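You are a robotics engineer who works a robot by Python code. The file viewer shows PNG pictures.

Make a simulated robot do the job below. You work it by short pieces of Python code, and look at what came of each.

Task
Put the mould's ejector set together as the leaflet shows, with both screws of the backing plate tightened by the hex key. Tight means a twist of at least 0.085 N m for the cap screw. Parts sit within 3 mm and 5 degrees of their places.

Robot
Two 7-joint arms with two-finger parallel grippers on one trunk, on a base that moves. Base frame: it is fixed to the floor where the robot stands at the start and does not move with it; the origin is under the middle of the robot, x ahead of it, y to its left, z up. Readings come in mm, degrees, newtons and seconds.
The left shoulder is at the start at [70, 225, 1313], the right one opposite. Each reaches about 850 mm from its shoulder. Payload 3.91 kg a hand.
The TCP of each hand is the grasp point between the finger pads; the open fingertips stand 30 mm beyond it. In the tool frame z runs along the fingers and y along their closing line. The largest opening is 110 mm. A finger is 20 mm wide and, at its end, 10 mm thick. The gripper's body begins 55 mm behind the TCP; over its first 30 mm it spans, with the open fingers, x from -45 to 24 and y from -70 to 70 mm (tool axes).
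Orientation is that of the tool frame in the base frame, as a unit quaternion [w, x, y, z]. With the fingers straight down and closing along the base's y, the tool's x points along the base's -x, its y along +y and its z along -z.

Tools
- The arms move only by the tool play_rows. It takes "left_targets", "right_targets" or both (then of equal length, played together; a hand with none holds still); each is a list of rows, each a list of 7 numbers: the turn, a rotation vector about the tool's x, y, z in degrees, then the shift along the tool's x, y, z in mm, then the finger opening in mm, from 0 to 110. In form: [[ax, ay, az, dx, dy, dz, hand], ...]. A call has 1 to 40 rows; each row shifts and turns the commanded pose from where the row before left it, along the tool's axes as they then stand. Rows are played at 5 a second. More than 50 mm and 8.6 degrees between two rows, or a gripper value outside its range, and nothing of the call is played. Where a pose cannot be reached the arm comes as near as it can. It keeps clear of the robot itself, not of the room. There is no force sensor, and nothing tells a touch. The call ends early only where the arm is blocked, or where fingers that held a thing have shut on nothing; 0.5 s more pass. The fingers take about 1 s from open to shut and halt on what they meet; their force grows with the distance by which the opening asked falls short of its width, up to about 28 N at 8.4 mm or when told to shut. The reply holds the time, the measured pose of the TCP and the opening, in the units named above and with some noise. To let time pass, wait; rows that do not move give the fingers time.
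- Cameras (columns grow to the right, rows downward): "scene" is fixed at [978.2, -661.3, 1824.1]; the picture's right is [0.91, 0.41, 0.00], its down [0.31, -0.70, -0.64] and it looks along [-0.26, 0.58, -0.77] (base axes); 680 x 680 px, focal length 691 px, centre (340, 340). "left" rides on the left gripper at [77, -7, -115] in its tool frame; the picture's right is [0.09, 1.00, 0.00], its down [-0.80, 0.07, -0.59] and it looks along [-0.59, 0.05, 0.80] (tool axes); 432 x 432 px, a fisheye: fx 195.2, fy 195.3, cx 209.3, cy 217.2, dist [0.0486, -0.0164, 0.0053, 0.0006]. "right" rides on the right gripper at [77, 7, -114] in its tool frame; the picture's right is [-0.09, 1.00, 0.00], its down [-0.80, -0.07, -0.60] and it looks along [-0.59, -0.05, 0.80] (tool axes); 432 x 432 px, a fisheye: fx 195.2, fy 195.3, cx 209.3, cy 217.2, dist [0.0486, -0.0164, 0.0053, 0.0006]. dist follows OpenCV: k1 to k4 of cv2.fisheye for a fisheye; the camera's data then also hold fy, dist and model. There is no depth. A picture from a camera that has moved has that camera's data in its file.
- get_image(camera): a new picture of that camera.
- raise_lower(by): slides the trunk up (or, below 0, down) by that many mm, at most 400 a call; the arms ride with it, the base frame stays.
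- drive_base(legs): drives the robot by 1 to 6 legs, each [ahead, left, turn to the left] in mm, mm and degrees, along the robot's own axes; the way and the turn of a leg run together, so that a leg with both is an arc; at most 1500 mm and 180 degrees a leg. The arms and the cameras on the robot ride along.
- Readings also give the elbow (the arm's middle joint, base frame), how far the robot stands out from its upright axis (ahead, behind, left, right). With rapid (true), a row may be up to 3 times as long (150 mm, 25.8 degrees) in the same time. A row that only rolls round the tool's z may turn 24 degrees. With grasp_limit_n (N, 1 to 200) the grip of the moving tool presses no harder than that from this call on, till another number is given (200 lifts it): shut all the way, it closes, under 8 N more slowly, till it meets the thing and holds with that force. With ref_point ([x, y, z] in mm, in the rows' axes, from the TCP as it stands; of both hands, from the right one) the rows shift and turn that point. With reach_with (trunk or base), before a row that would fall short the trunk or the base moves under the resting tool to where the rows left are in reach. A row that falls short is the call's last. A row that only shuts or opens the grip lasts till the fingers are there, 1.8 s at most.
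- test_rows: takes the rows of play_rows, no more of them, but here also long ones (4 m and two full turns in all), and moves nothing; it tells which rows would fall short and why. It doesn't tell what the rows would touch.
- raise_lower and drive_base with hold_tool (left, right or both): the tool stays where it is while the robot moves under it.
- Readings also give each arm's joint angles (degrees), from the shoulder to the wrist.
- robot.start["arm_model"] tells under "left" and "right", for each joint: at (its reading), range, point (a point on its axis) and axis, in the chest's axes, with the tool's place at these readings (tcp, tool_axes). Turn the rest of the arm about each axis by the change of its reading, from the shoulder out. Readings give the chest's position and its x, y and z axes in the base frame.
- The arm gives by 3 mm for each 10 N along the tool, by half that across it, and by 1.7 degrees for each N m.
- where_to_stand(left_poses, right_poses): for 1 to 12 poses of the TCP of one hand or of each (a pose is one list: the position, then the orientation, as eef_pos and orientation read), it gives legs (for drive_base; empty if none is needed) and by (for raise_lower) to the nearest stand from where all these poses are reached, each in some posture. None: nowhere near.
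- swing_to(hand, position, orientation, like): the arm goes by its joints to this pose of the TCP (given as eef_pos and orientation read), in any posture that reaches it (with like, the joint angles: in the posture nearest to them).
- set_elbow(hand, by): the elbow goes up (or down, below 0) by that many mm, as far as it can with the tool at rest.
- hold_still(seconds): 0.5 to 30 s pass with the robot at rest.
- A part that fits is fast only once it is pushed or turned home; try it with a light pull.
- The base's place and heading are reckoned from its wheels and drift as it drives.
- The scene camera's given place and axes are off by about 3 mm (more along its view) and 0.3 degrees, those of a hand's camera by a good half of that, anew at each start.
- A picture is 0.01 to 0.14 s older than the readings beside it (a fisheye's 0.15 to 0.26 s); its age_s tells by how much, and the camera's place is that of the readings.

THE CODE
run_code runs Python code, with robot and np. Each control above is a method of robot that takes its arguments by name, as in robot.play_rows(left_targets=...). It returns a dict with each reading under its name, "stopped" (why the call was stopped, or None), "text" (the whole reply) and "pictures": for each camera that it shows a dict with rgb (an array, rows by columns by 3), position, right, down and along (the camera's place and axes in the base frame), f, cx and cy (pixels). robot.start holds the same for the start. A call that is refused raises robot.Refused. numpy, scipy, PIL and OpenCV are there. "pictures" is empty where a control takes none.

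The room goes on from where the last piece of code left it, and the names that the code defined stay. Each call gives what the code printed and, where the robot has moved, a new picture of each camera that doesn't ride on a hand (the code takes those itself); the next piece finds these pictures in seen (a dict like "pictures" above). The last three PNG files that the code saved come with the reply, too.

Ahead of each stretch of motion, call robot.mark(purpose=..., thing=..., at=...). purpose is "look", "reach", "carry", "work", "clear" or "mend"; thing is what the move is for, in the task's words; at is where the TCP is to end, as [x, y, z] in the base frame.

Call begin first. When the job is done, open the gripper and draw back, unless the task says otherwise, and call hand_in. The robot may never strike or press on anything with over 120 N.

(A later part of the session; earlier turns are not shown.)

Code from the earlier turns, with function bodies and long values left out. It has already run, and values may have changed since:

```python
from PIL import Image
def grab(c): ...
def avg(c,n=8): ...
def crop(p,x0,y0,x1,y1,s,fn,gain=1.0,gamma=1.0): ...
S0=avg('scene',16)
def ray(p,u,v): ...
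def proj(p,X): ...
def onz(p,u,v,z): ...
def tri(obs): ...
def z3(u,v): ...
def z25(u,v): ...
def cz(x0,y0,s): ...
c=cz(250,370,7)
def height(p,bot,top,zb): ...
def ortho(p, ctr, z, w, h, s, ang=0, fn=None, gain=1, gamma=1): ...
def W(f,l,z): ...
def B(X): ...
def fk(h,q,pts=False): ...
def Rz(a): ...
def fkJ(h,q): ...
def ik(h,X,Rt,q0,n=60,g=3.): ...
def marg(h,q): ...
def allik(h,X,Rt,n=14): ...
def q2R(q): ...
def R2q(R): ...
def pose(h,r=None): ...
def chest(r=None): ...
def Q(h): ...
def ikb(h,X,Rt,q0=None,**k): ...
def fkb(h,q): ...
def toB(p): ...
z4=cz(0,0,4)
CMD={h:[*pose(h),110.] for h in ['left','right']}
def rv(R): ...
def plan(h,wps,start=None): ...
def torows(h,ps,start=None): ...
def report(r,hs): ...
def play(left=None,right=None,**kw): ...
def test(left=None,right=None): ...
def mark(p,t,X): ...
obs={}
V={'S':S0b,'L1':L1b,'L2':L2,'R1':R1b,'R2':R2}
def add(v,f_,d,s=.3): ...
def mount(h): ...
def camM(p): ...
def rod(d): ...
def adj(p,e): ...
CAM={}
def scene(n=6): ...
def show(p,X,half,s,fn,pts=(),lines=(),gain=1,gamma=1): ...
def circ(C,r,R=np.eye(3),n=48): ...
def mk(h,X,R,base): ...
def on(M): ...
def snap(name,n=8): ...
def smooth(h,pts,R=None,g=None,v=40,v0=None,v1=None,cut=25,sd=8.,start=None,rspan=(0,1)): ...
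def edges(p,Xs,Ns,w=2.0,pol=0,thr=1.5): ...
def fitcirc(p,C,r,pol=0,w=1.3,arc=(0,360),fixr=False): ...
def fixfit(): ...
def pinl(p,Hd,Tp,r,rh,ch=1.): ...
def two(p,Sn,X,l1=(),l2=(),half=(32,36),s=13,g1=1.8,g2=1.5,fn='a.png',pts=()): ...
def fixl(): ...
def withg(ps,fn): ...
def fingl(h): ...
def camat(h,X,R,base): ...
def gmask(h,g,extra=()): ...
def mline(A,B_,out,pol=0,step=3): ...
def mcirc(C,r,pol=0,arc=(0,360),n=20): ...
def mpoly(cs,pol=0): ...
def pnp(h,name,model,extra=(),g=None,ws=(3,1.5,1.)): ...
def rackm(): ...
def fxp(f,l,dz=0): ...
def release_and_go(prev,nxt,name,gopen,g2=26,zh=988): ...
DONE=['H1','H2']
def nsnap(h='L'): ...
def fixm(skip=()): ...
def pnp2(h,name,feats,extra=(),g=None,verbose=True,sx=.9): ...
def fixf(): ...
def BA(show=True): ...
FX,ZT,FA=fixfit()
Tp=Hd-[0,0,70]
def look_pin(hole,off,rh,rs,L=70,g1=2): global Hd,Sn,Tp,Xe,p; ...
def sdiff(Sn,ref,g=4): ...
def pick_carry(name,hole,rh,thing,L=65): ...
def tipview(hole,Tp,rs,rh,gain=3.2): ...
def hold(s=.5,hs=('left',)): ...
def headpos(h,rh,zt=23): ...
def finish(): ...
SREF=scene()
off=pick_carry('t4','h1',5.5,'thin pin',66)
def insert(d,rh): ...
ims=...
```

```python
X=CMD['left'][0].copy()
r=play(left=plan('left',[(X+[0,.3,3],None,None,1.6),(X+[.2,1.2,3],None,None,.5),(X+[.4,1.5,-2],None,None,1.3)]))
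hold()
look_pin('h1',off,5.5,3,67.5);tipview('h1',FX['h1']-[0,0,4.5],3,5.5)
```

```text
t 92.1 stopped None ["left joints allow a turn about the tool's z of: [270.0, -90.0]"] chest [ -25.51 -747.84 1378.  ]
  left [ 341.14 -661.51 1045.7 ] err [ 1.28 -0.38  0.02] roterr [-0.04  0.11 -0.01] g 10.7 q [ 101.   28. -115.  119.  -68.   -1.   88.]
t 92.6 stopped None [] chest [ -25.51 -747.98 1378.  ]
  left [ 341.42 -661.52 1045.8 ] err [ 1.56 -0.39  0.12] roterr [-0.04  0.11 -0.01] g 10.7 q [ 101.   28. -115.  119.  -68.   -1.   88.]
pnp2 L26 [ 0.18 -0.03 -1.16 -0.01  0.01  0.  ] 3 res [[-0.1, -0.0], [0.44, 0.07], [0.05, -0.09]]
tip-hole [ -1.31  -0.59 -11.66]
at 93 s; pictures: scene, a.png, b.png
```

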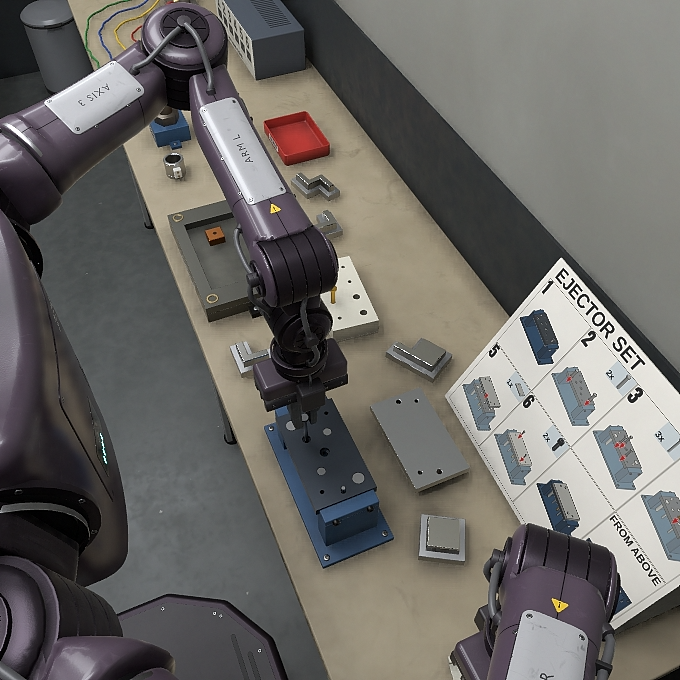

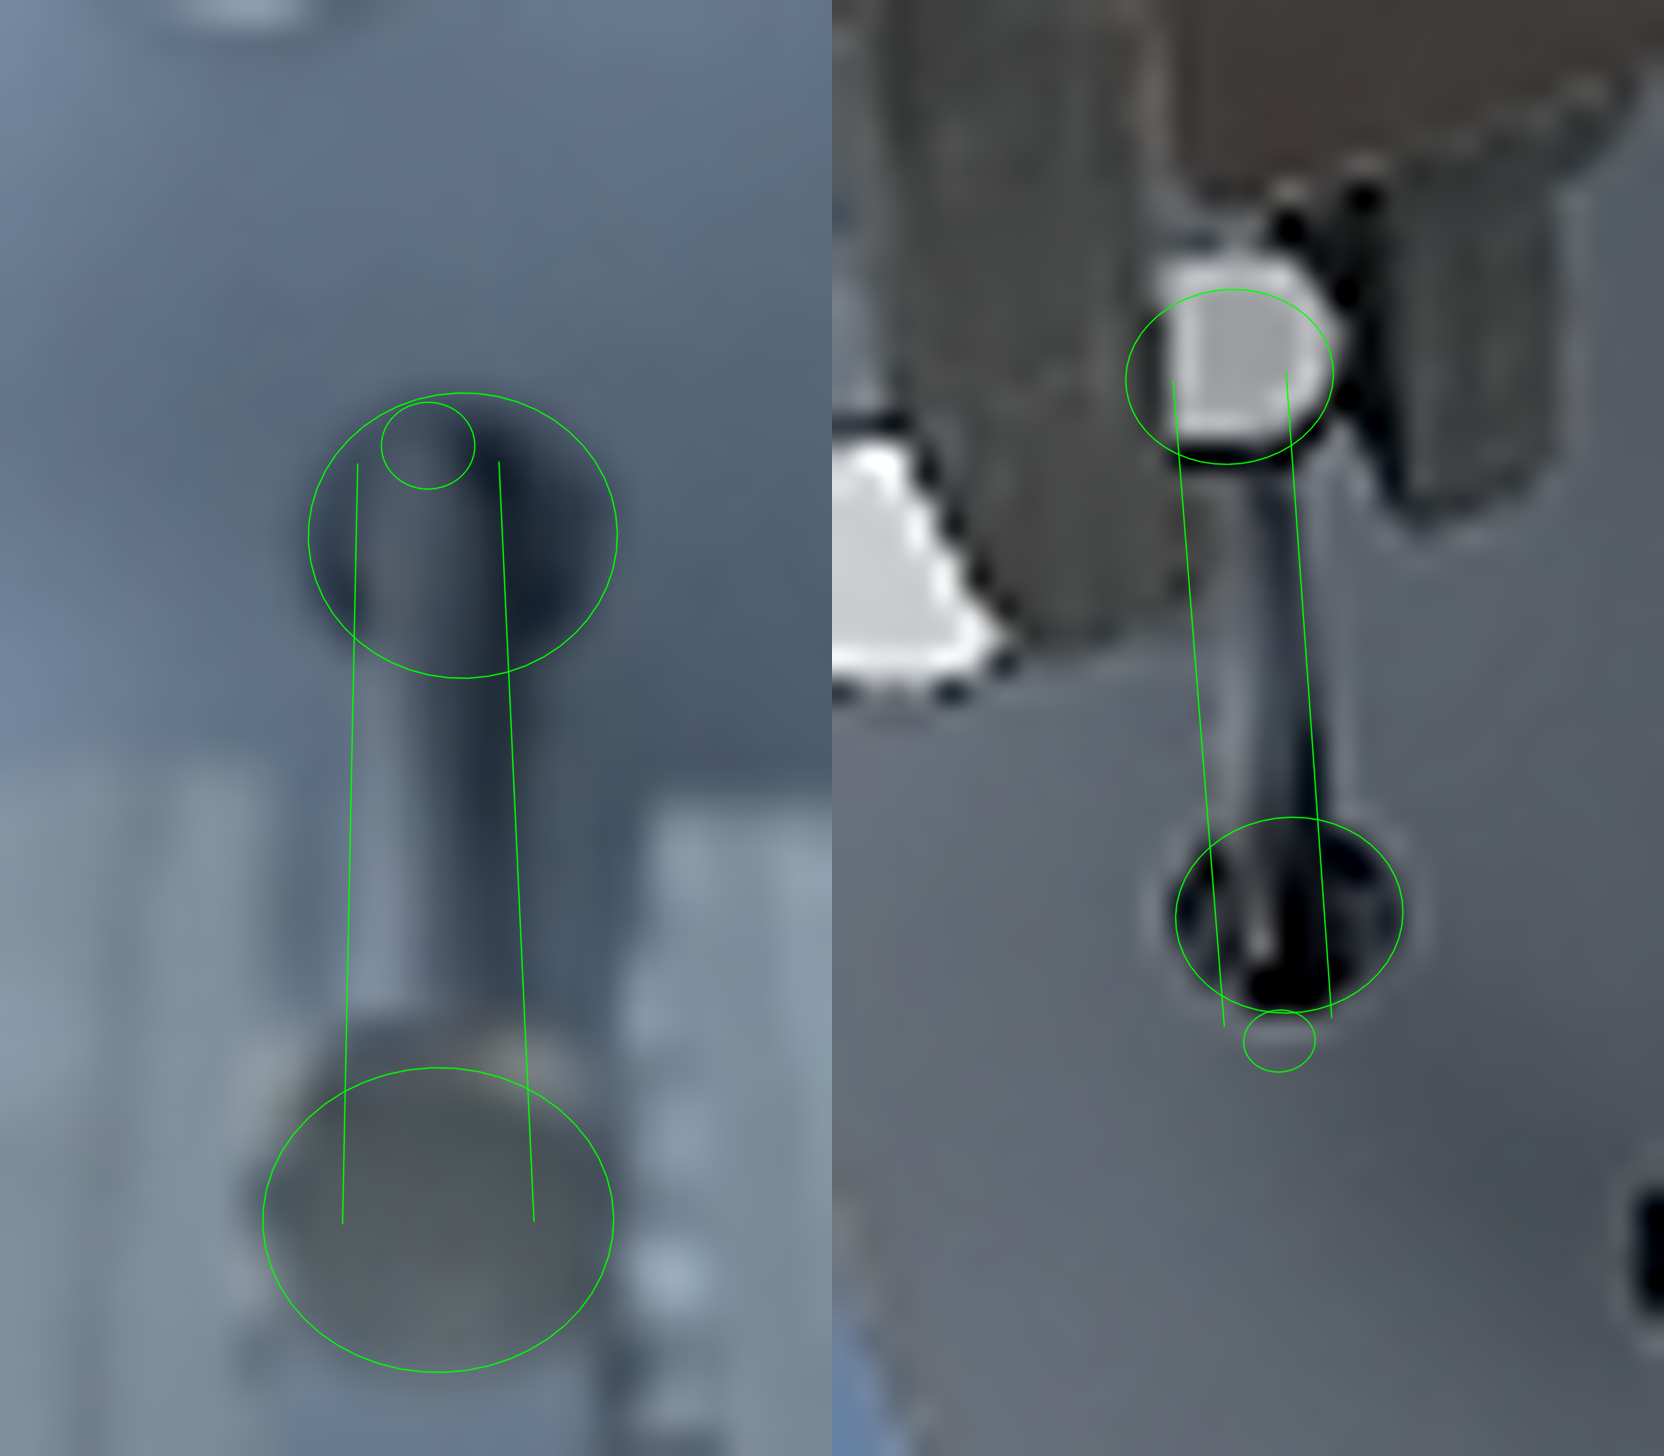

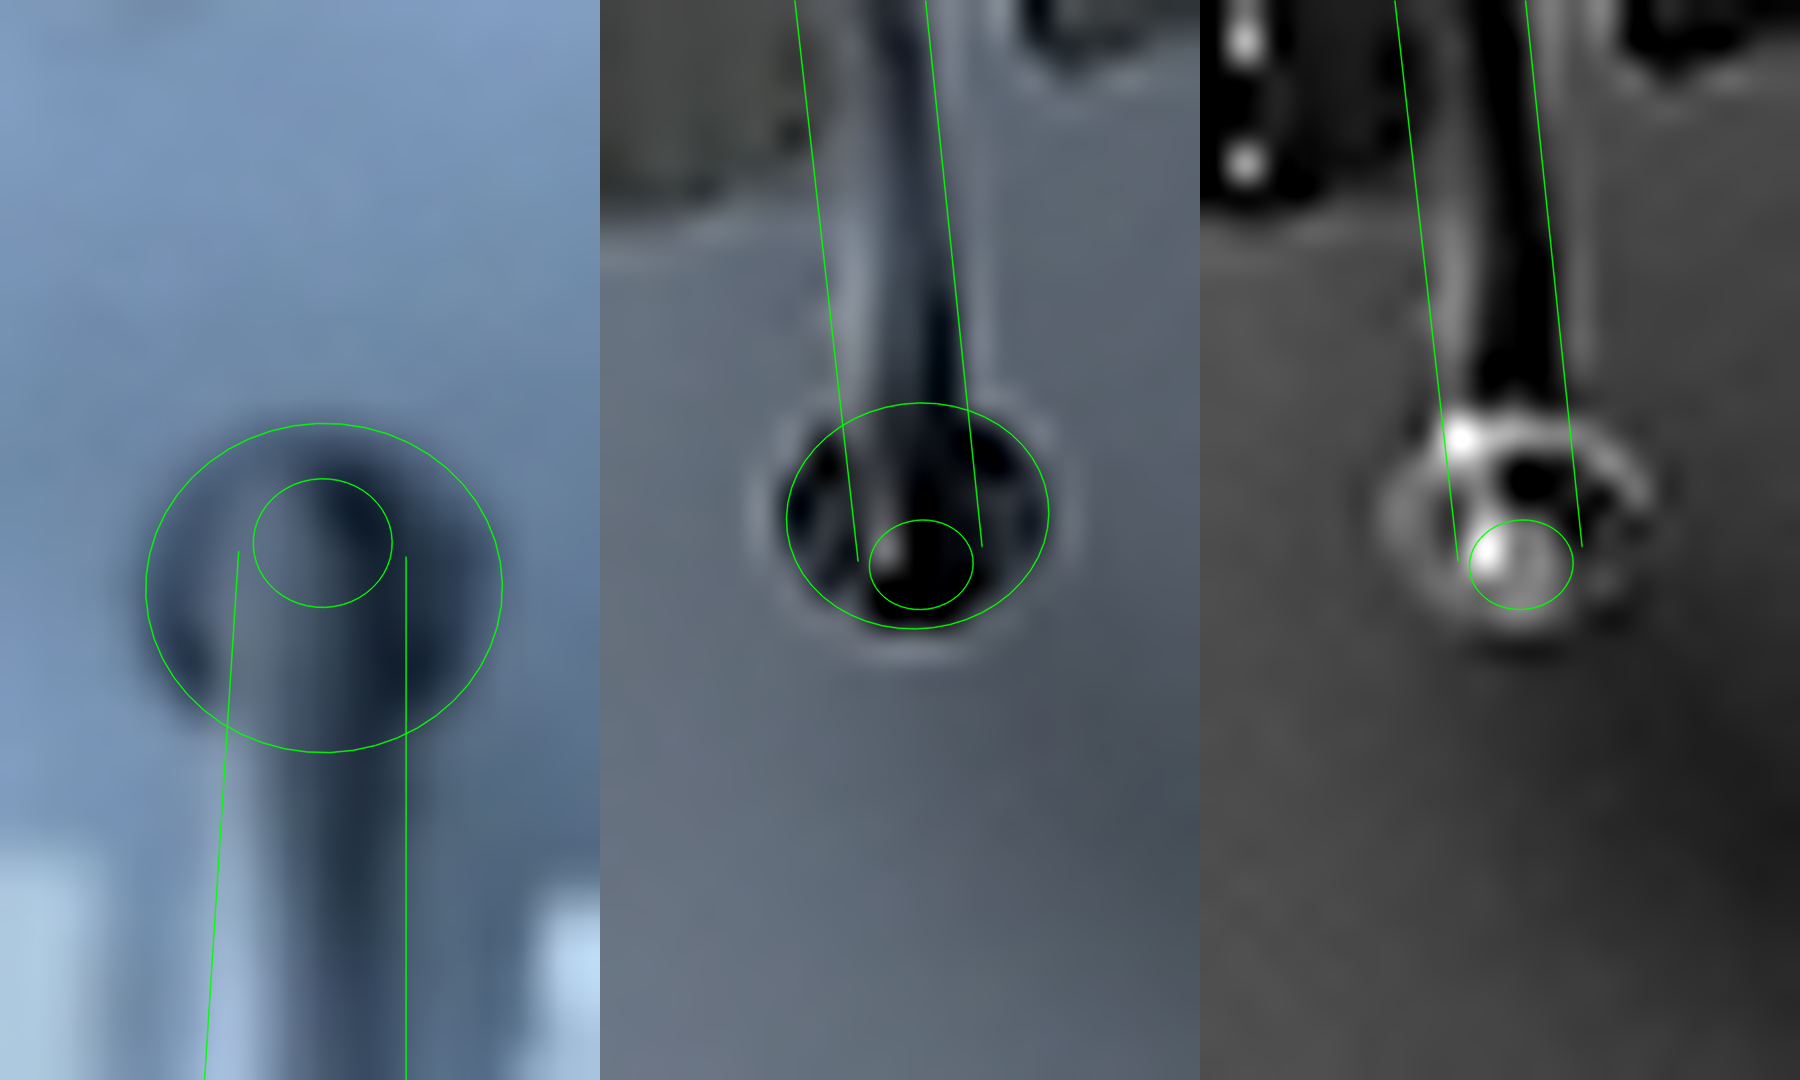

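```python
X=CMD['left'][0].copy();a=avg('left',4)
r=play(left=plan('left',[(X+[.8,.2,-9],None,None,3)]))
b_=avg('left',4)
Image.fromarray(np.hstack([show(q,(211,182),(20,32),12,None,gain=2,gamma=.8) for q in (a,b_)])).save('b.png')
```

```text
t 93.8 stopped None ["left joints allow a turn about the tool's z of: [270.0, -90.0]"] chest [ -25.51 -747.98 1378.  ]
  left [ 341.18 -660.52 1036.5 ] err [ 0.52  0.41 -0.18] roterr [0.17 0.19 0.03] g 10.7 q [ 100.   28. -116.  118.  -67.   -2.   88.]
at 94 s; pictures: scene, b.png
```

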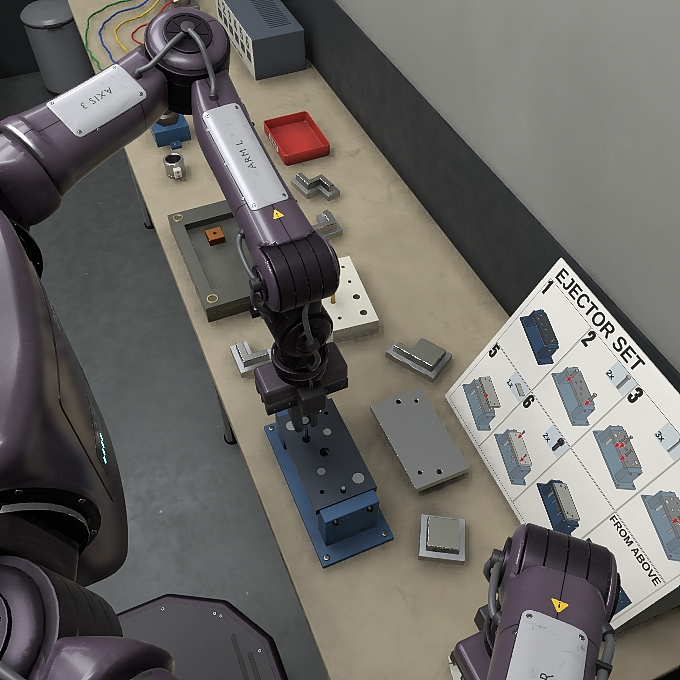

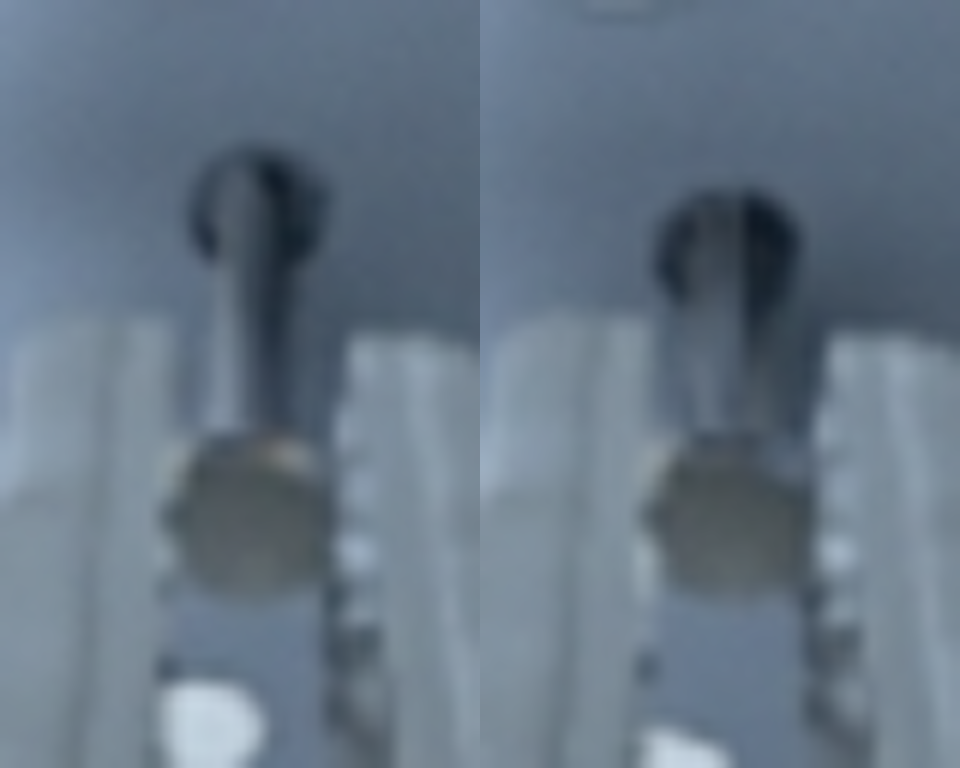

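```python
finish()
r=release_and_go('thin pin','brass pin','G',17,28)
DONE.append('h1');hold()
n=nsnap();SREF=scene();show(SREF,FX['c'],60,6,'s.png',gamma=.7)
off=pick_carry('G','hG',6.5,'brass pin',68.5)
hold()
look_pin('hG',off,6.5,3.7,67.5);tipview('hG',Tp,3.7,6.5)
```

```text
t 95.2 stopped None ["left joints allow a turn about the tool's z of: [270.0, -90.0]"] chest [ -25.51 -747.98 1378.1 ]
  left [ 340.82 -662.35  998.4 ] err [ 0.16 -1.41  0.4 ] roterr [0.17 0.19 0.03] g 10.7 q [  95.   26. -119.  114.  -64.   -6.   85.]
t 96.1 stopped None ["left joints allow a turn about the tool's z of: [270.0, -90.0]"] chest [ -25.73 -748.04 1378.  ]
  left [ 340.78 -661.71 1000.6 ] err [ 0.11 -0.77  2.6 ] roterr [ 0.11  0.04 -0.01] g 16.5 q [  95.   26. -119.  114.  -64.   -6.   85.]
t 99.7 stopped None ["left joints allow a turn about the tool's z of: [210.0, -150.0]"] chest [ -24.04 -746.48 1376.1 ]
  left [ 503.45 -383.83  987.2 ] err [ 2.72  0.17 -0.8 ] roterr [ 0.11  0.04 -0.01] g 27.5 q [  95.   48. -124.   77.  -61.   10.   30.]
t 100.2 stopped None [] chest [ -24.11 -746.41 1376.1 ]
  left [ 503.23 -384.03  987.1 ] err [ 2.5  -0.04 -0.9 ] roterr [ 0.17  0.19 -0.01] g 27.5 q [  95.   48. -124.   77.  -61.   10.   30.]
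s.png cz (264, 390, 6)
pnp L27 [ 1.68 -0.03 -0.08  0.01 -0.01 -0.11] 123 rms 0.15
corr [ -0.86  -0.03 -39.02] (np.float64(6.505796491756256), np.int64(44), np.float64(0.21223513833379523))
t 102.0 stopped None ["left joints allow a turn about the tool's z of: [210.0, -150.0]"] chest [ -24.04 -746.48 1376.1 ]
  left [ 501.8  -384.54  973.  ] err [ 1.92 -0.52  0.5 ] roterr [-0.13  0.32 -0.01] g 13.0 q [  93.   48. -124.   75.  -60.   10.   30.]
pnp L28 [ 1.09 -0.99  0.58 -0.02 -0.01 -0.14] 122 rms 0.15
pin in hand [  0.74   1.23 -24.18] (np.float64(6.503565587271325), np.int64(39), np.float64(0.1972265903555635))
t 107.1 stopped None ["left joints allow a turn about the tool's z of: [280.0, -80.0]"] chest [ -24.44 -747.81 1377.  ]
  left [ 358.05 -693.26 1063.7 ] err [ 0.44 -1.04  0.5 ] roterr [-0.04  0.11  0.03] g 13.0 q [ 104.   22. -114.  114.  -68.    4.   90.]
t 107.6 stopped None [] chest [ -24.44 -747.67 1377.  ]
  left [ 357.98 -693.18 1063.7 ] err [ 0.37 -0.97  0.5 ] roterr [-0.04  0.11  0.03] g 13.0 q [ 104.   22. -114.  114.  -68.    4.   90.]
pnp2 L29 [ 0.14  0.38 -0.9  -0.   -0.    0.  ] 4 res [[-0.08, -0.01], [0.46, -0.05], [-0.06, -0.16], [0.05, 0.19]]
tip-hole [0.59 0.41 5.1 ]
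at 108 s; pictures: scene, s.png, a.png, b.png
```

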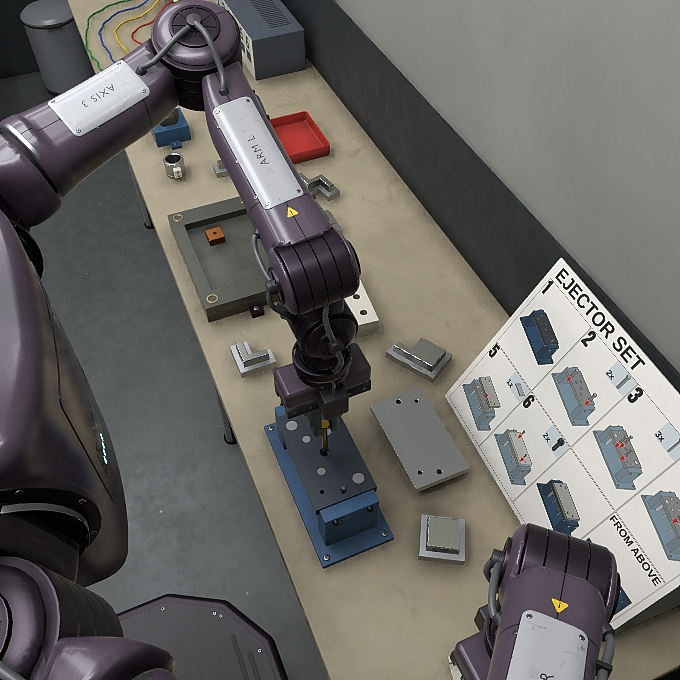

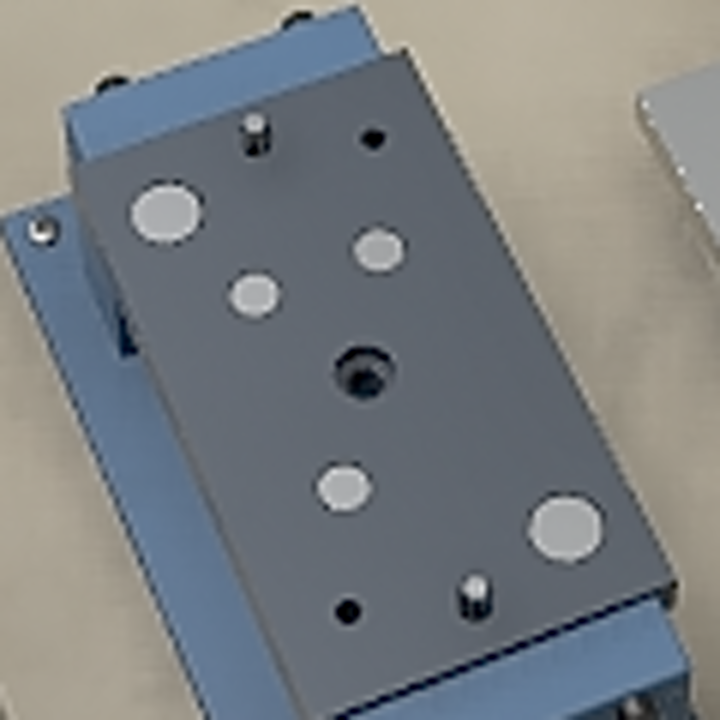

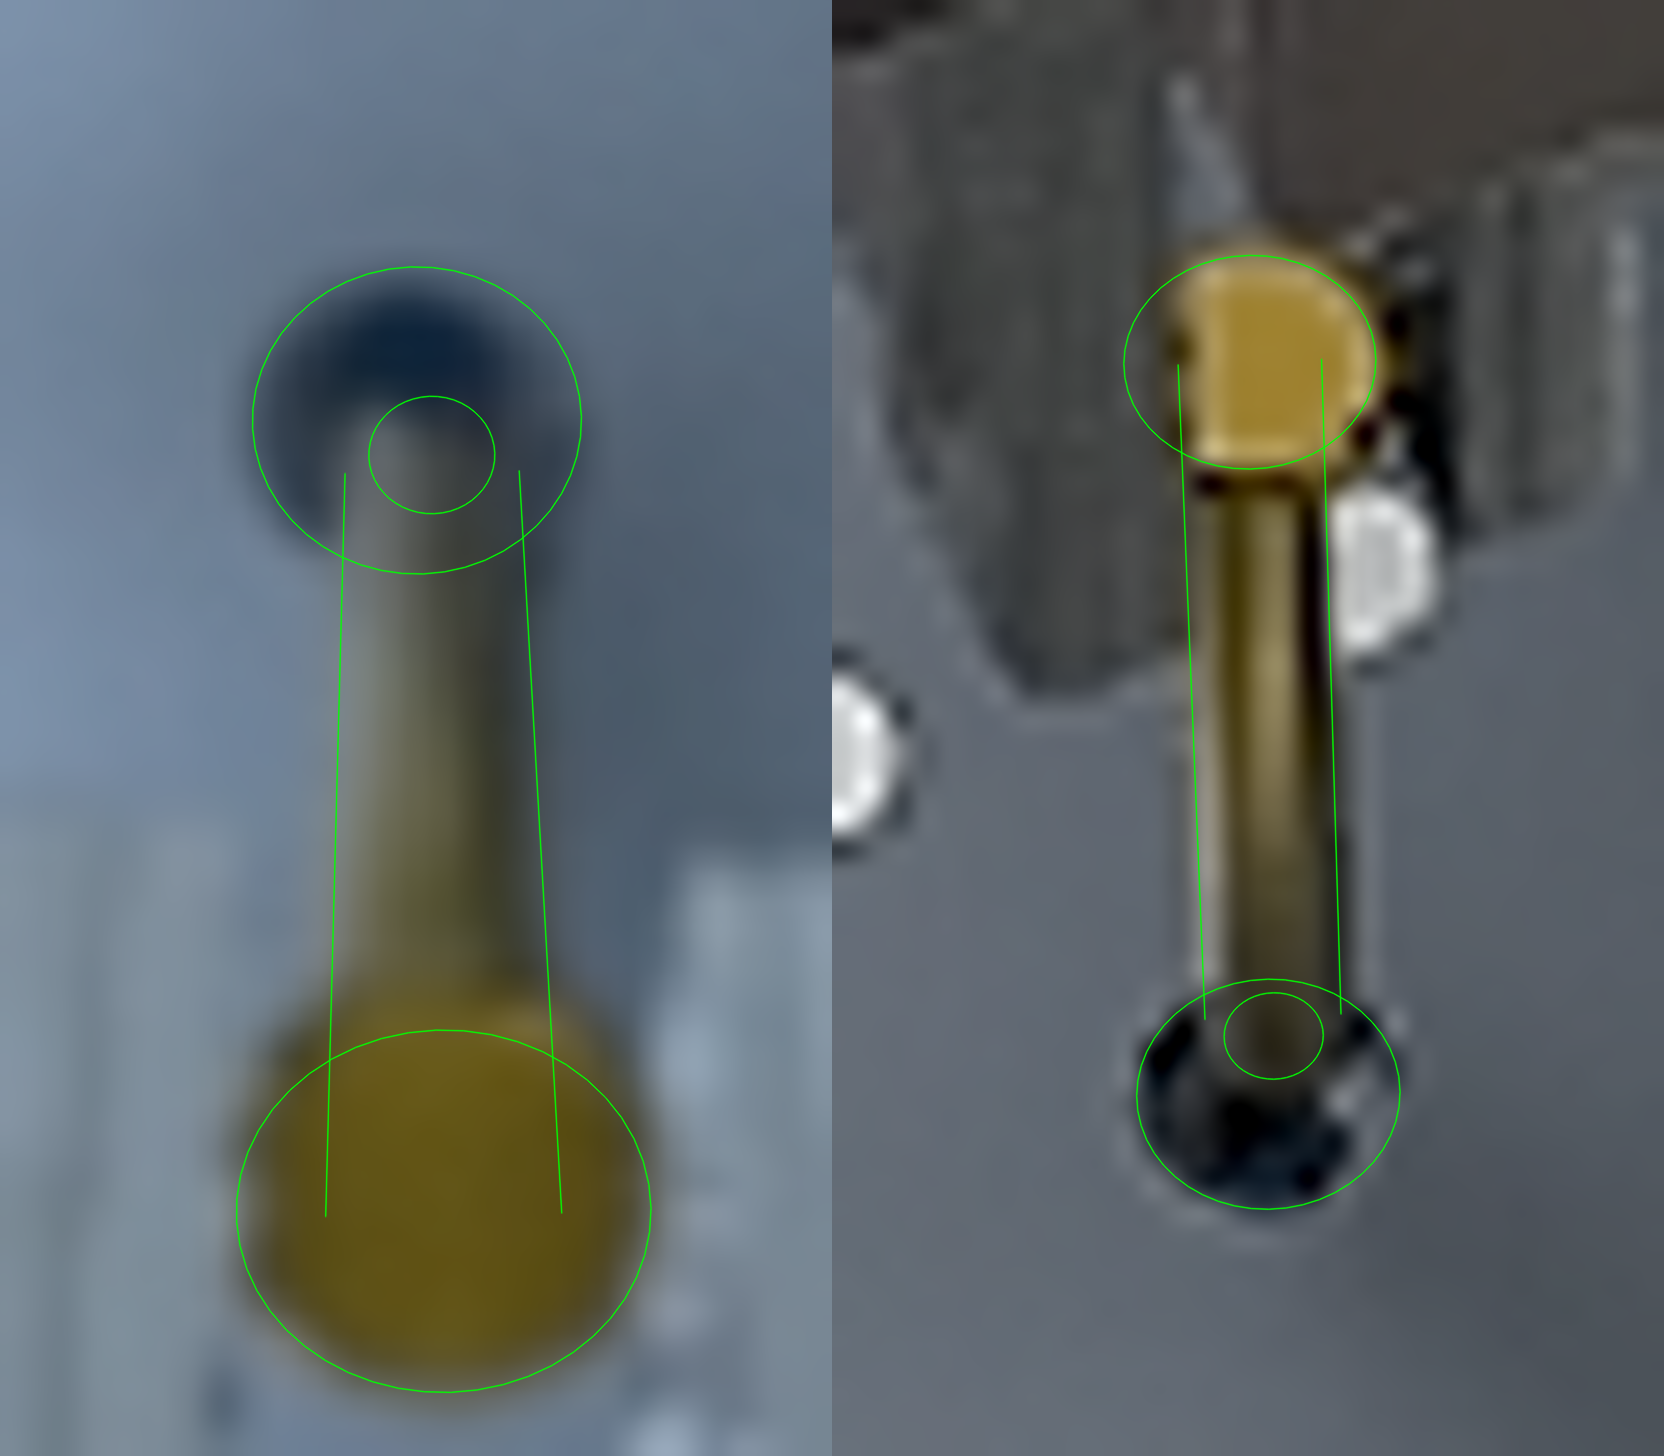

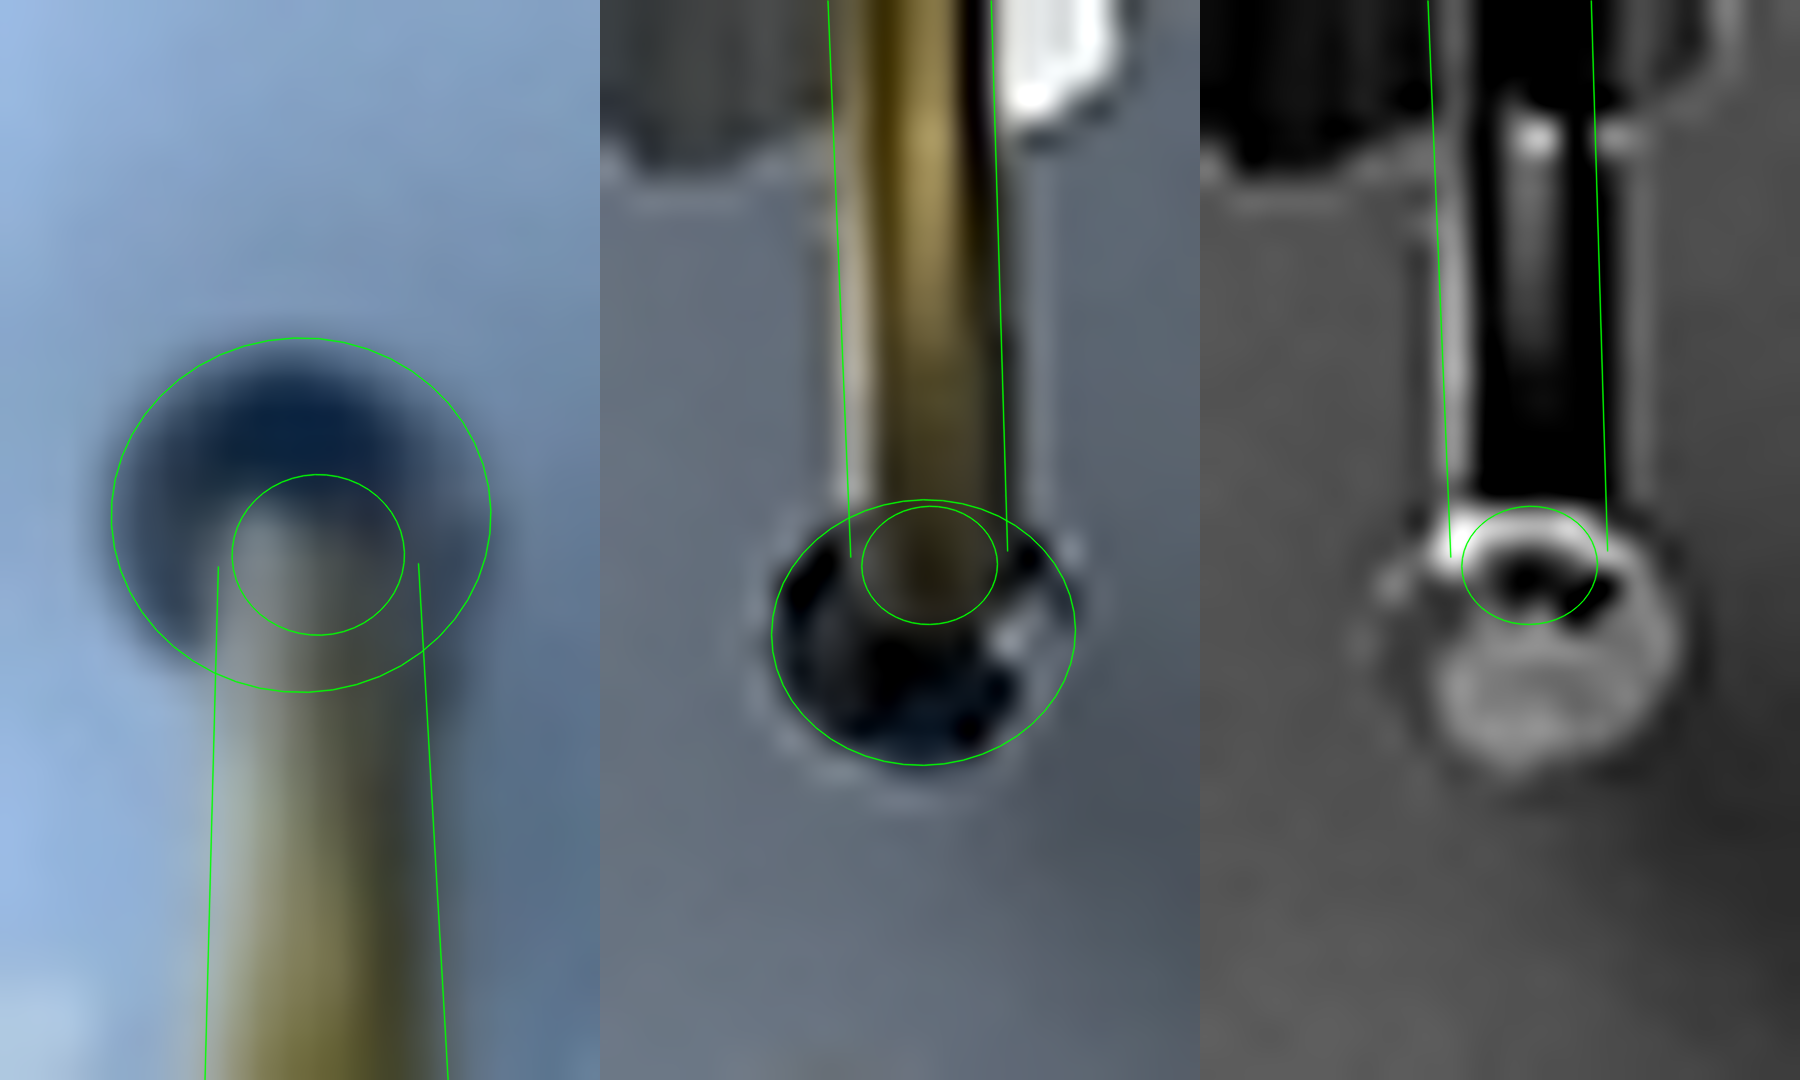

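```python
X=CMD['left'][0]+[-.55,.15,0];a=avg('left',4)
play(left=plan('left',[(X-[0,0,3],None,None,3.2),(X-[0,0,16],None,None,2.6)]))
b_=avg('left',4)
Image.fromarray(np.hstack([show(q,(211,182),(20,32),12,None,gain=2,gamma=.8) for q in (a,b_)])).save('b.png')
# backing plate: holes
add('S',c,dict(p1=(1041,221),p2=(1166,215),p3=(1192,716),p4=(1328,710)),.3)
add('L1',z4,dict(p1=(629,684),p2=(617,719),p3=(450,640),p4=(441,677)),.4)
add('R1',z4,dict(p3=(1036,700),p4=(1023,736),p1=(1191,727)),.4)
add('L9',cz(100,30,8),dict(p3=(1427,1009),p4=(1543,1079)),.4)
add('L13',cz(130,30,8),dict(p3=(1360,1187),p4=(1456,1248)),.4)
for n in ['p1','p2','p3','p4']: print(n,*tri([(CAM[v],*obs[(v,n)][:2]) for v in V if (v,n) in obs]))
```

```text
t 109.1 stopped None ["left joints allow a turn about the tool's z of: [270.0, -90.0]"] chest [ -24.44 -747.67 1377.  ]
  left [ 356.98 -693.57 1047.5 ] err [-0.08 -1.5   0.3 ] roterr [0.   0.   0.03] g 13.0 q [ 102.   21. -115.  113.  -67.    2.   89.]
p1 [ 514.3  -622.7   909.73] [array([ 0.43, -0.03]), array([-0.04, -0.19]), array([ 0.13, -0.03])]
p2 [ 540.86 -632.23  909.55] [array([ 0.09, -0.07]), array([-0.  , -0.07])]
p3 [ 487.14 -748.67  908.45] [array([0.49, 0.17]), array([-0.28,  0.  ]), array([0.27, 0.1 ]), array([-0.17,  0.14]), array([-0.25, -0.58])]
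p4 [ 514.15 -758.68  909.69] [array([ 0.44, -0.34]), array([-0.09,  0.08]), array([ 0.01, -0.35]), array([-0.09,  0.3 ]), array([ 0.1, -0.3])]
at 109 s; pictures: scene, b.png
```

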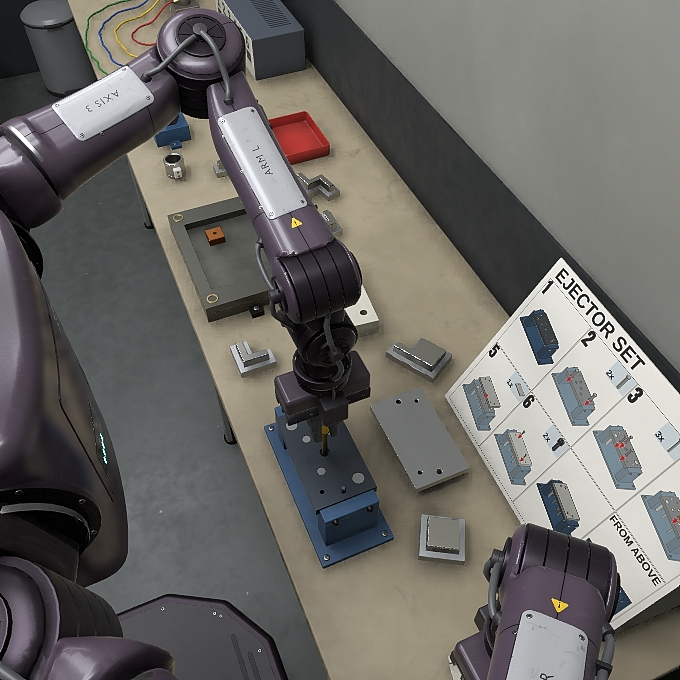

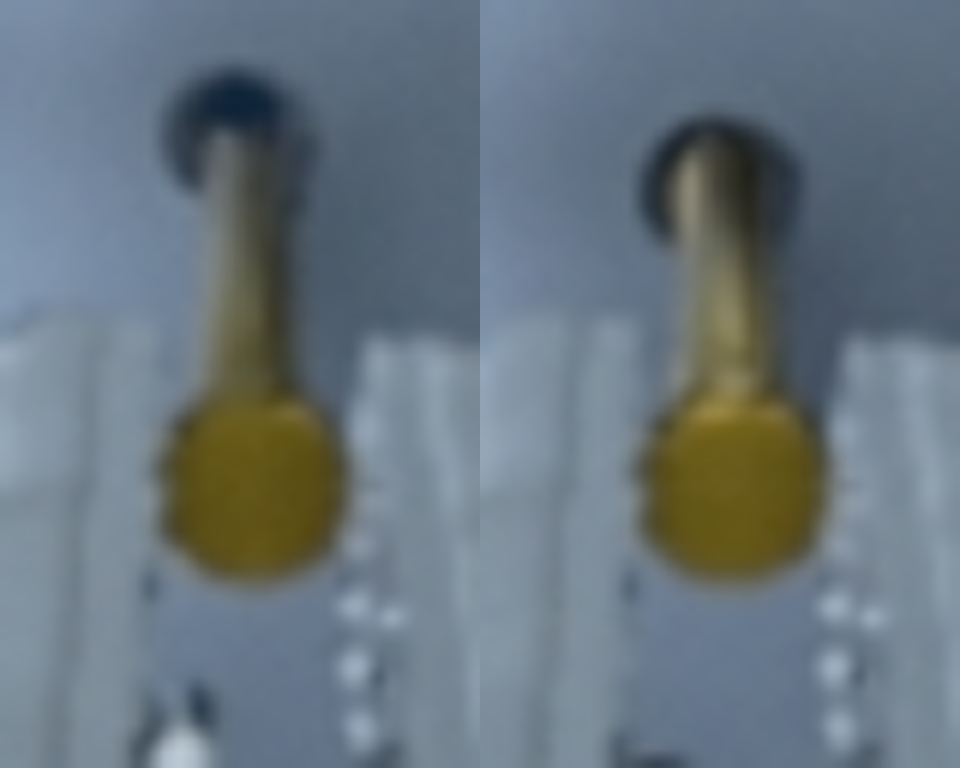

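```python
finish()
X=CMD['left'][0].copy();tg=np.array([513.2,-690.8,958])
mark('clear','brass pin',(X[0],X[1],1025))
play(left=plan('left',[(None,None,19,1)]));DONE.append('hG')
mark('reach','backing plate',(tg[0],tg[1],931))
play(left=withg(smooth('left',[(X[0],X[1],1030),(tg[0],tg[1],1025),tg],cut=[15,35],v1=4),lambda P_,i:19 if i<1 else 108))
hold()
n=nsnap();p=CAM[n];Sn=scene();SREF=Sn
PC=np.array([514.2,-690.6,909.5])
def platel(C,R,th=10):
    o=[circ(C+R@np.array([*m,0.]),r_,R) for m,r_ in [((0,68),4),((0,-68),4),((27,58),3.4),((-27,-58),3.4)]]
    for dz in (0,-th): o.append([C+R@np.array([45*np.clip(2*np.cos(t),-1,1),80*np.clip(2*np.sin(t),-1,1),dz]) for t in np.linspace(0,2*np.pi,97)])
    return o
show(p,(210,160),100,8,'l.png',[],platel(PC,np.eye(3)))
show({**CAM['S'],'rgb':S0['rgb']},PC,60,12,'a.png',[],platel(PC,np.eye(3)))
show(Sn,FX['c'],60,8,'s.png',gamma=.7);
```

```text
t 110.7 stopped None ["left joints allow a turn about the tool's z of: [270.0, -90.0]"] chest [ -24.41 -748.59 1377.5 ]
  left [ 357.06 -693.22  998.6 ] err [-0.   -1.15  0.6 ] roterr [0.   0.   0.03] g 13.0 q [  96.   19. -119.  108.  -62.   -3.   87.]
t 111.5 stopped None ["left joints allow a turn about the tool's z of: [270.0, -90.0]"] chest [ -24.61 -748.51 1378.3 ]
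  left [ 355.98 -691.9   999.7 ] err [-1.08  0.16  1.7 ] roterr [0.   0.   0.03] g 18.7 q [  96.   19. -119.  108.  -62.   -3.   87.]
t 114.0 stopped None ["left joints allow a turn about the tool's z of: [250.0, -130.0]"] chest [ -23.9 -748.4 1378.7]
  left [ 513.8 -690.1  957.1] err [ 0.6  0.7 -0.9] roterr [ 0.13  0.3  -0.12] g 108.0 q [  90.    7. -124.   67.  -58.   13.   64.]
t 114.5 stopped None [] chest [ -23.97 -748.33 1378.6 ]
  left [ 513.92 -690.53  957.3 ] err [ 0.72  0.27 -0.7 ] roterr [ 0.13  0.3  -0.12] g 108.0 q [  90.    7. -124.   66.  -58.   13.   64.]
l.png cz (110, 60, 8)
a.png cz (358, 375, 12)
s.png cz (264, 390, 8)
at 114 s; pictures: scene, l.png, a.png, s.png
```

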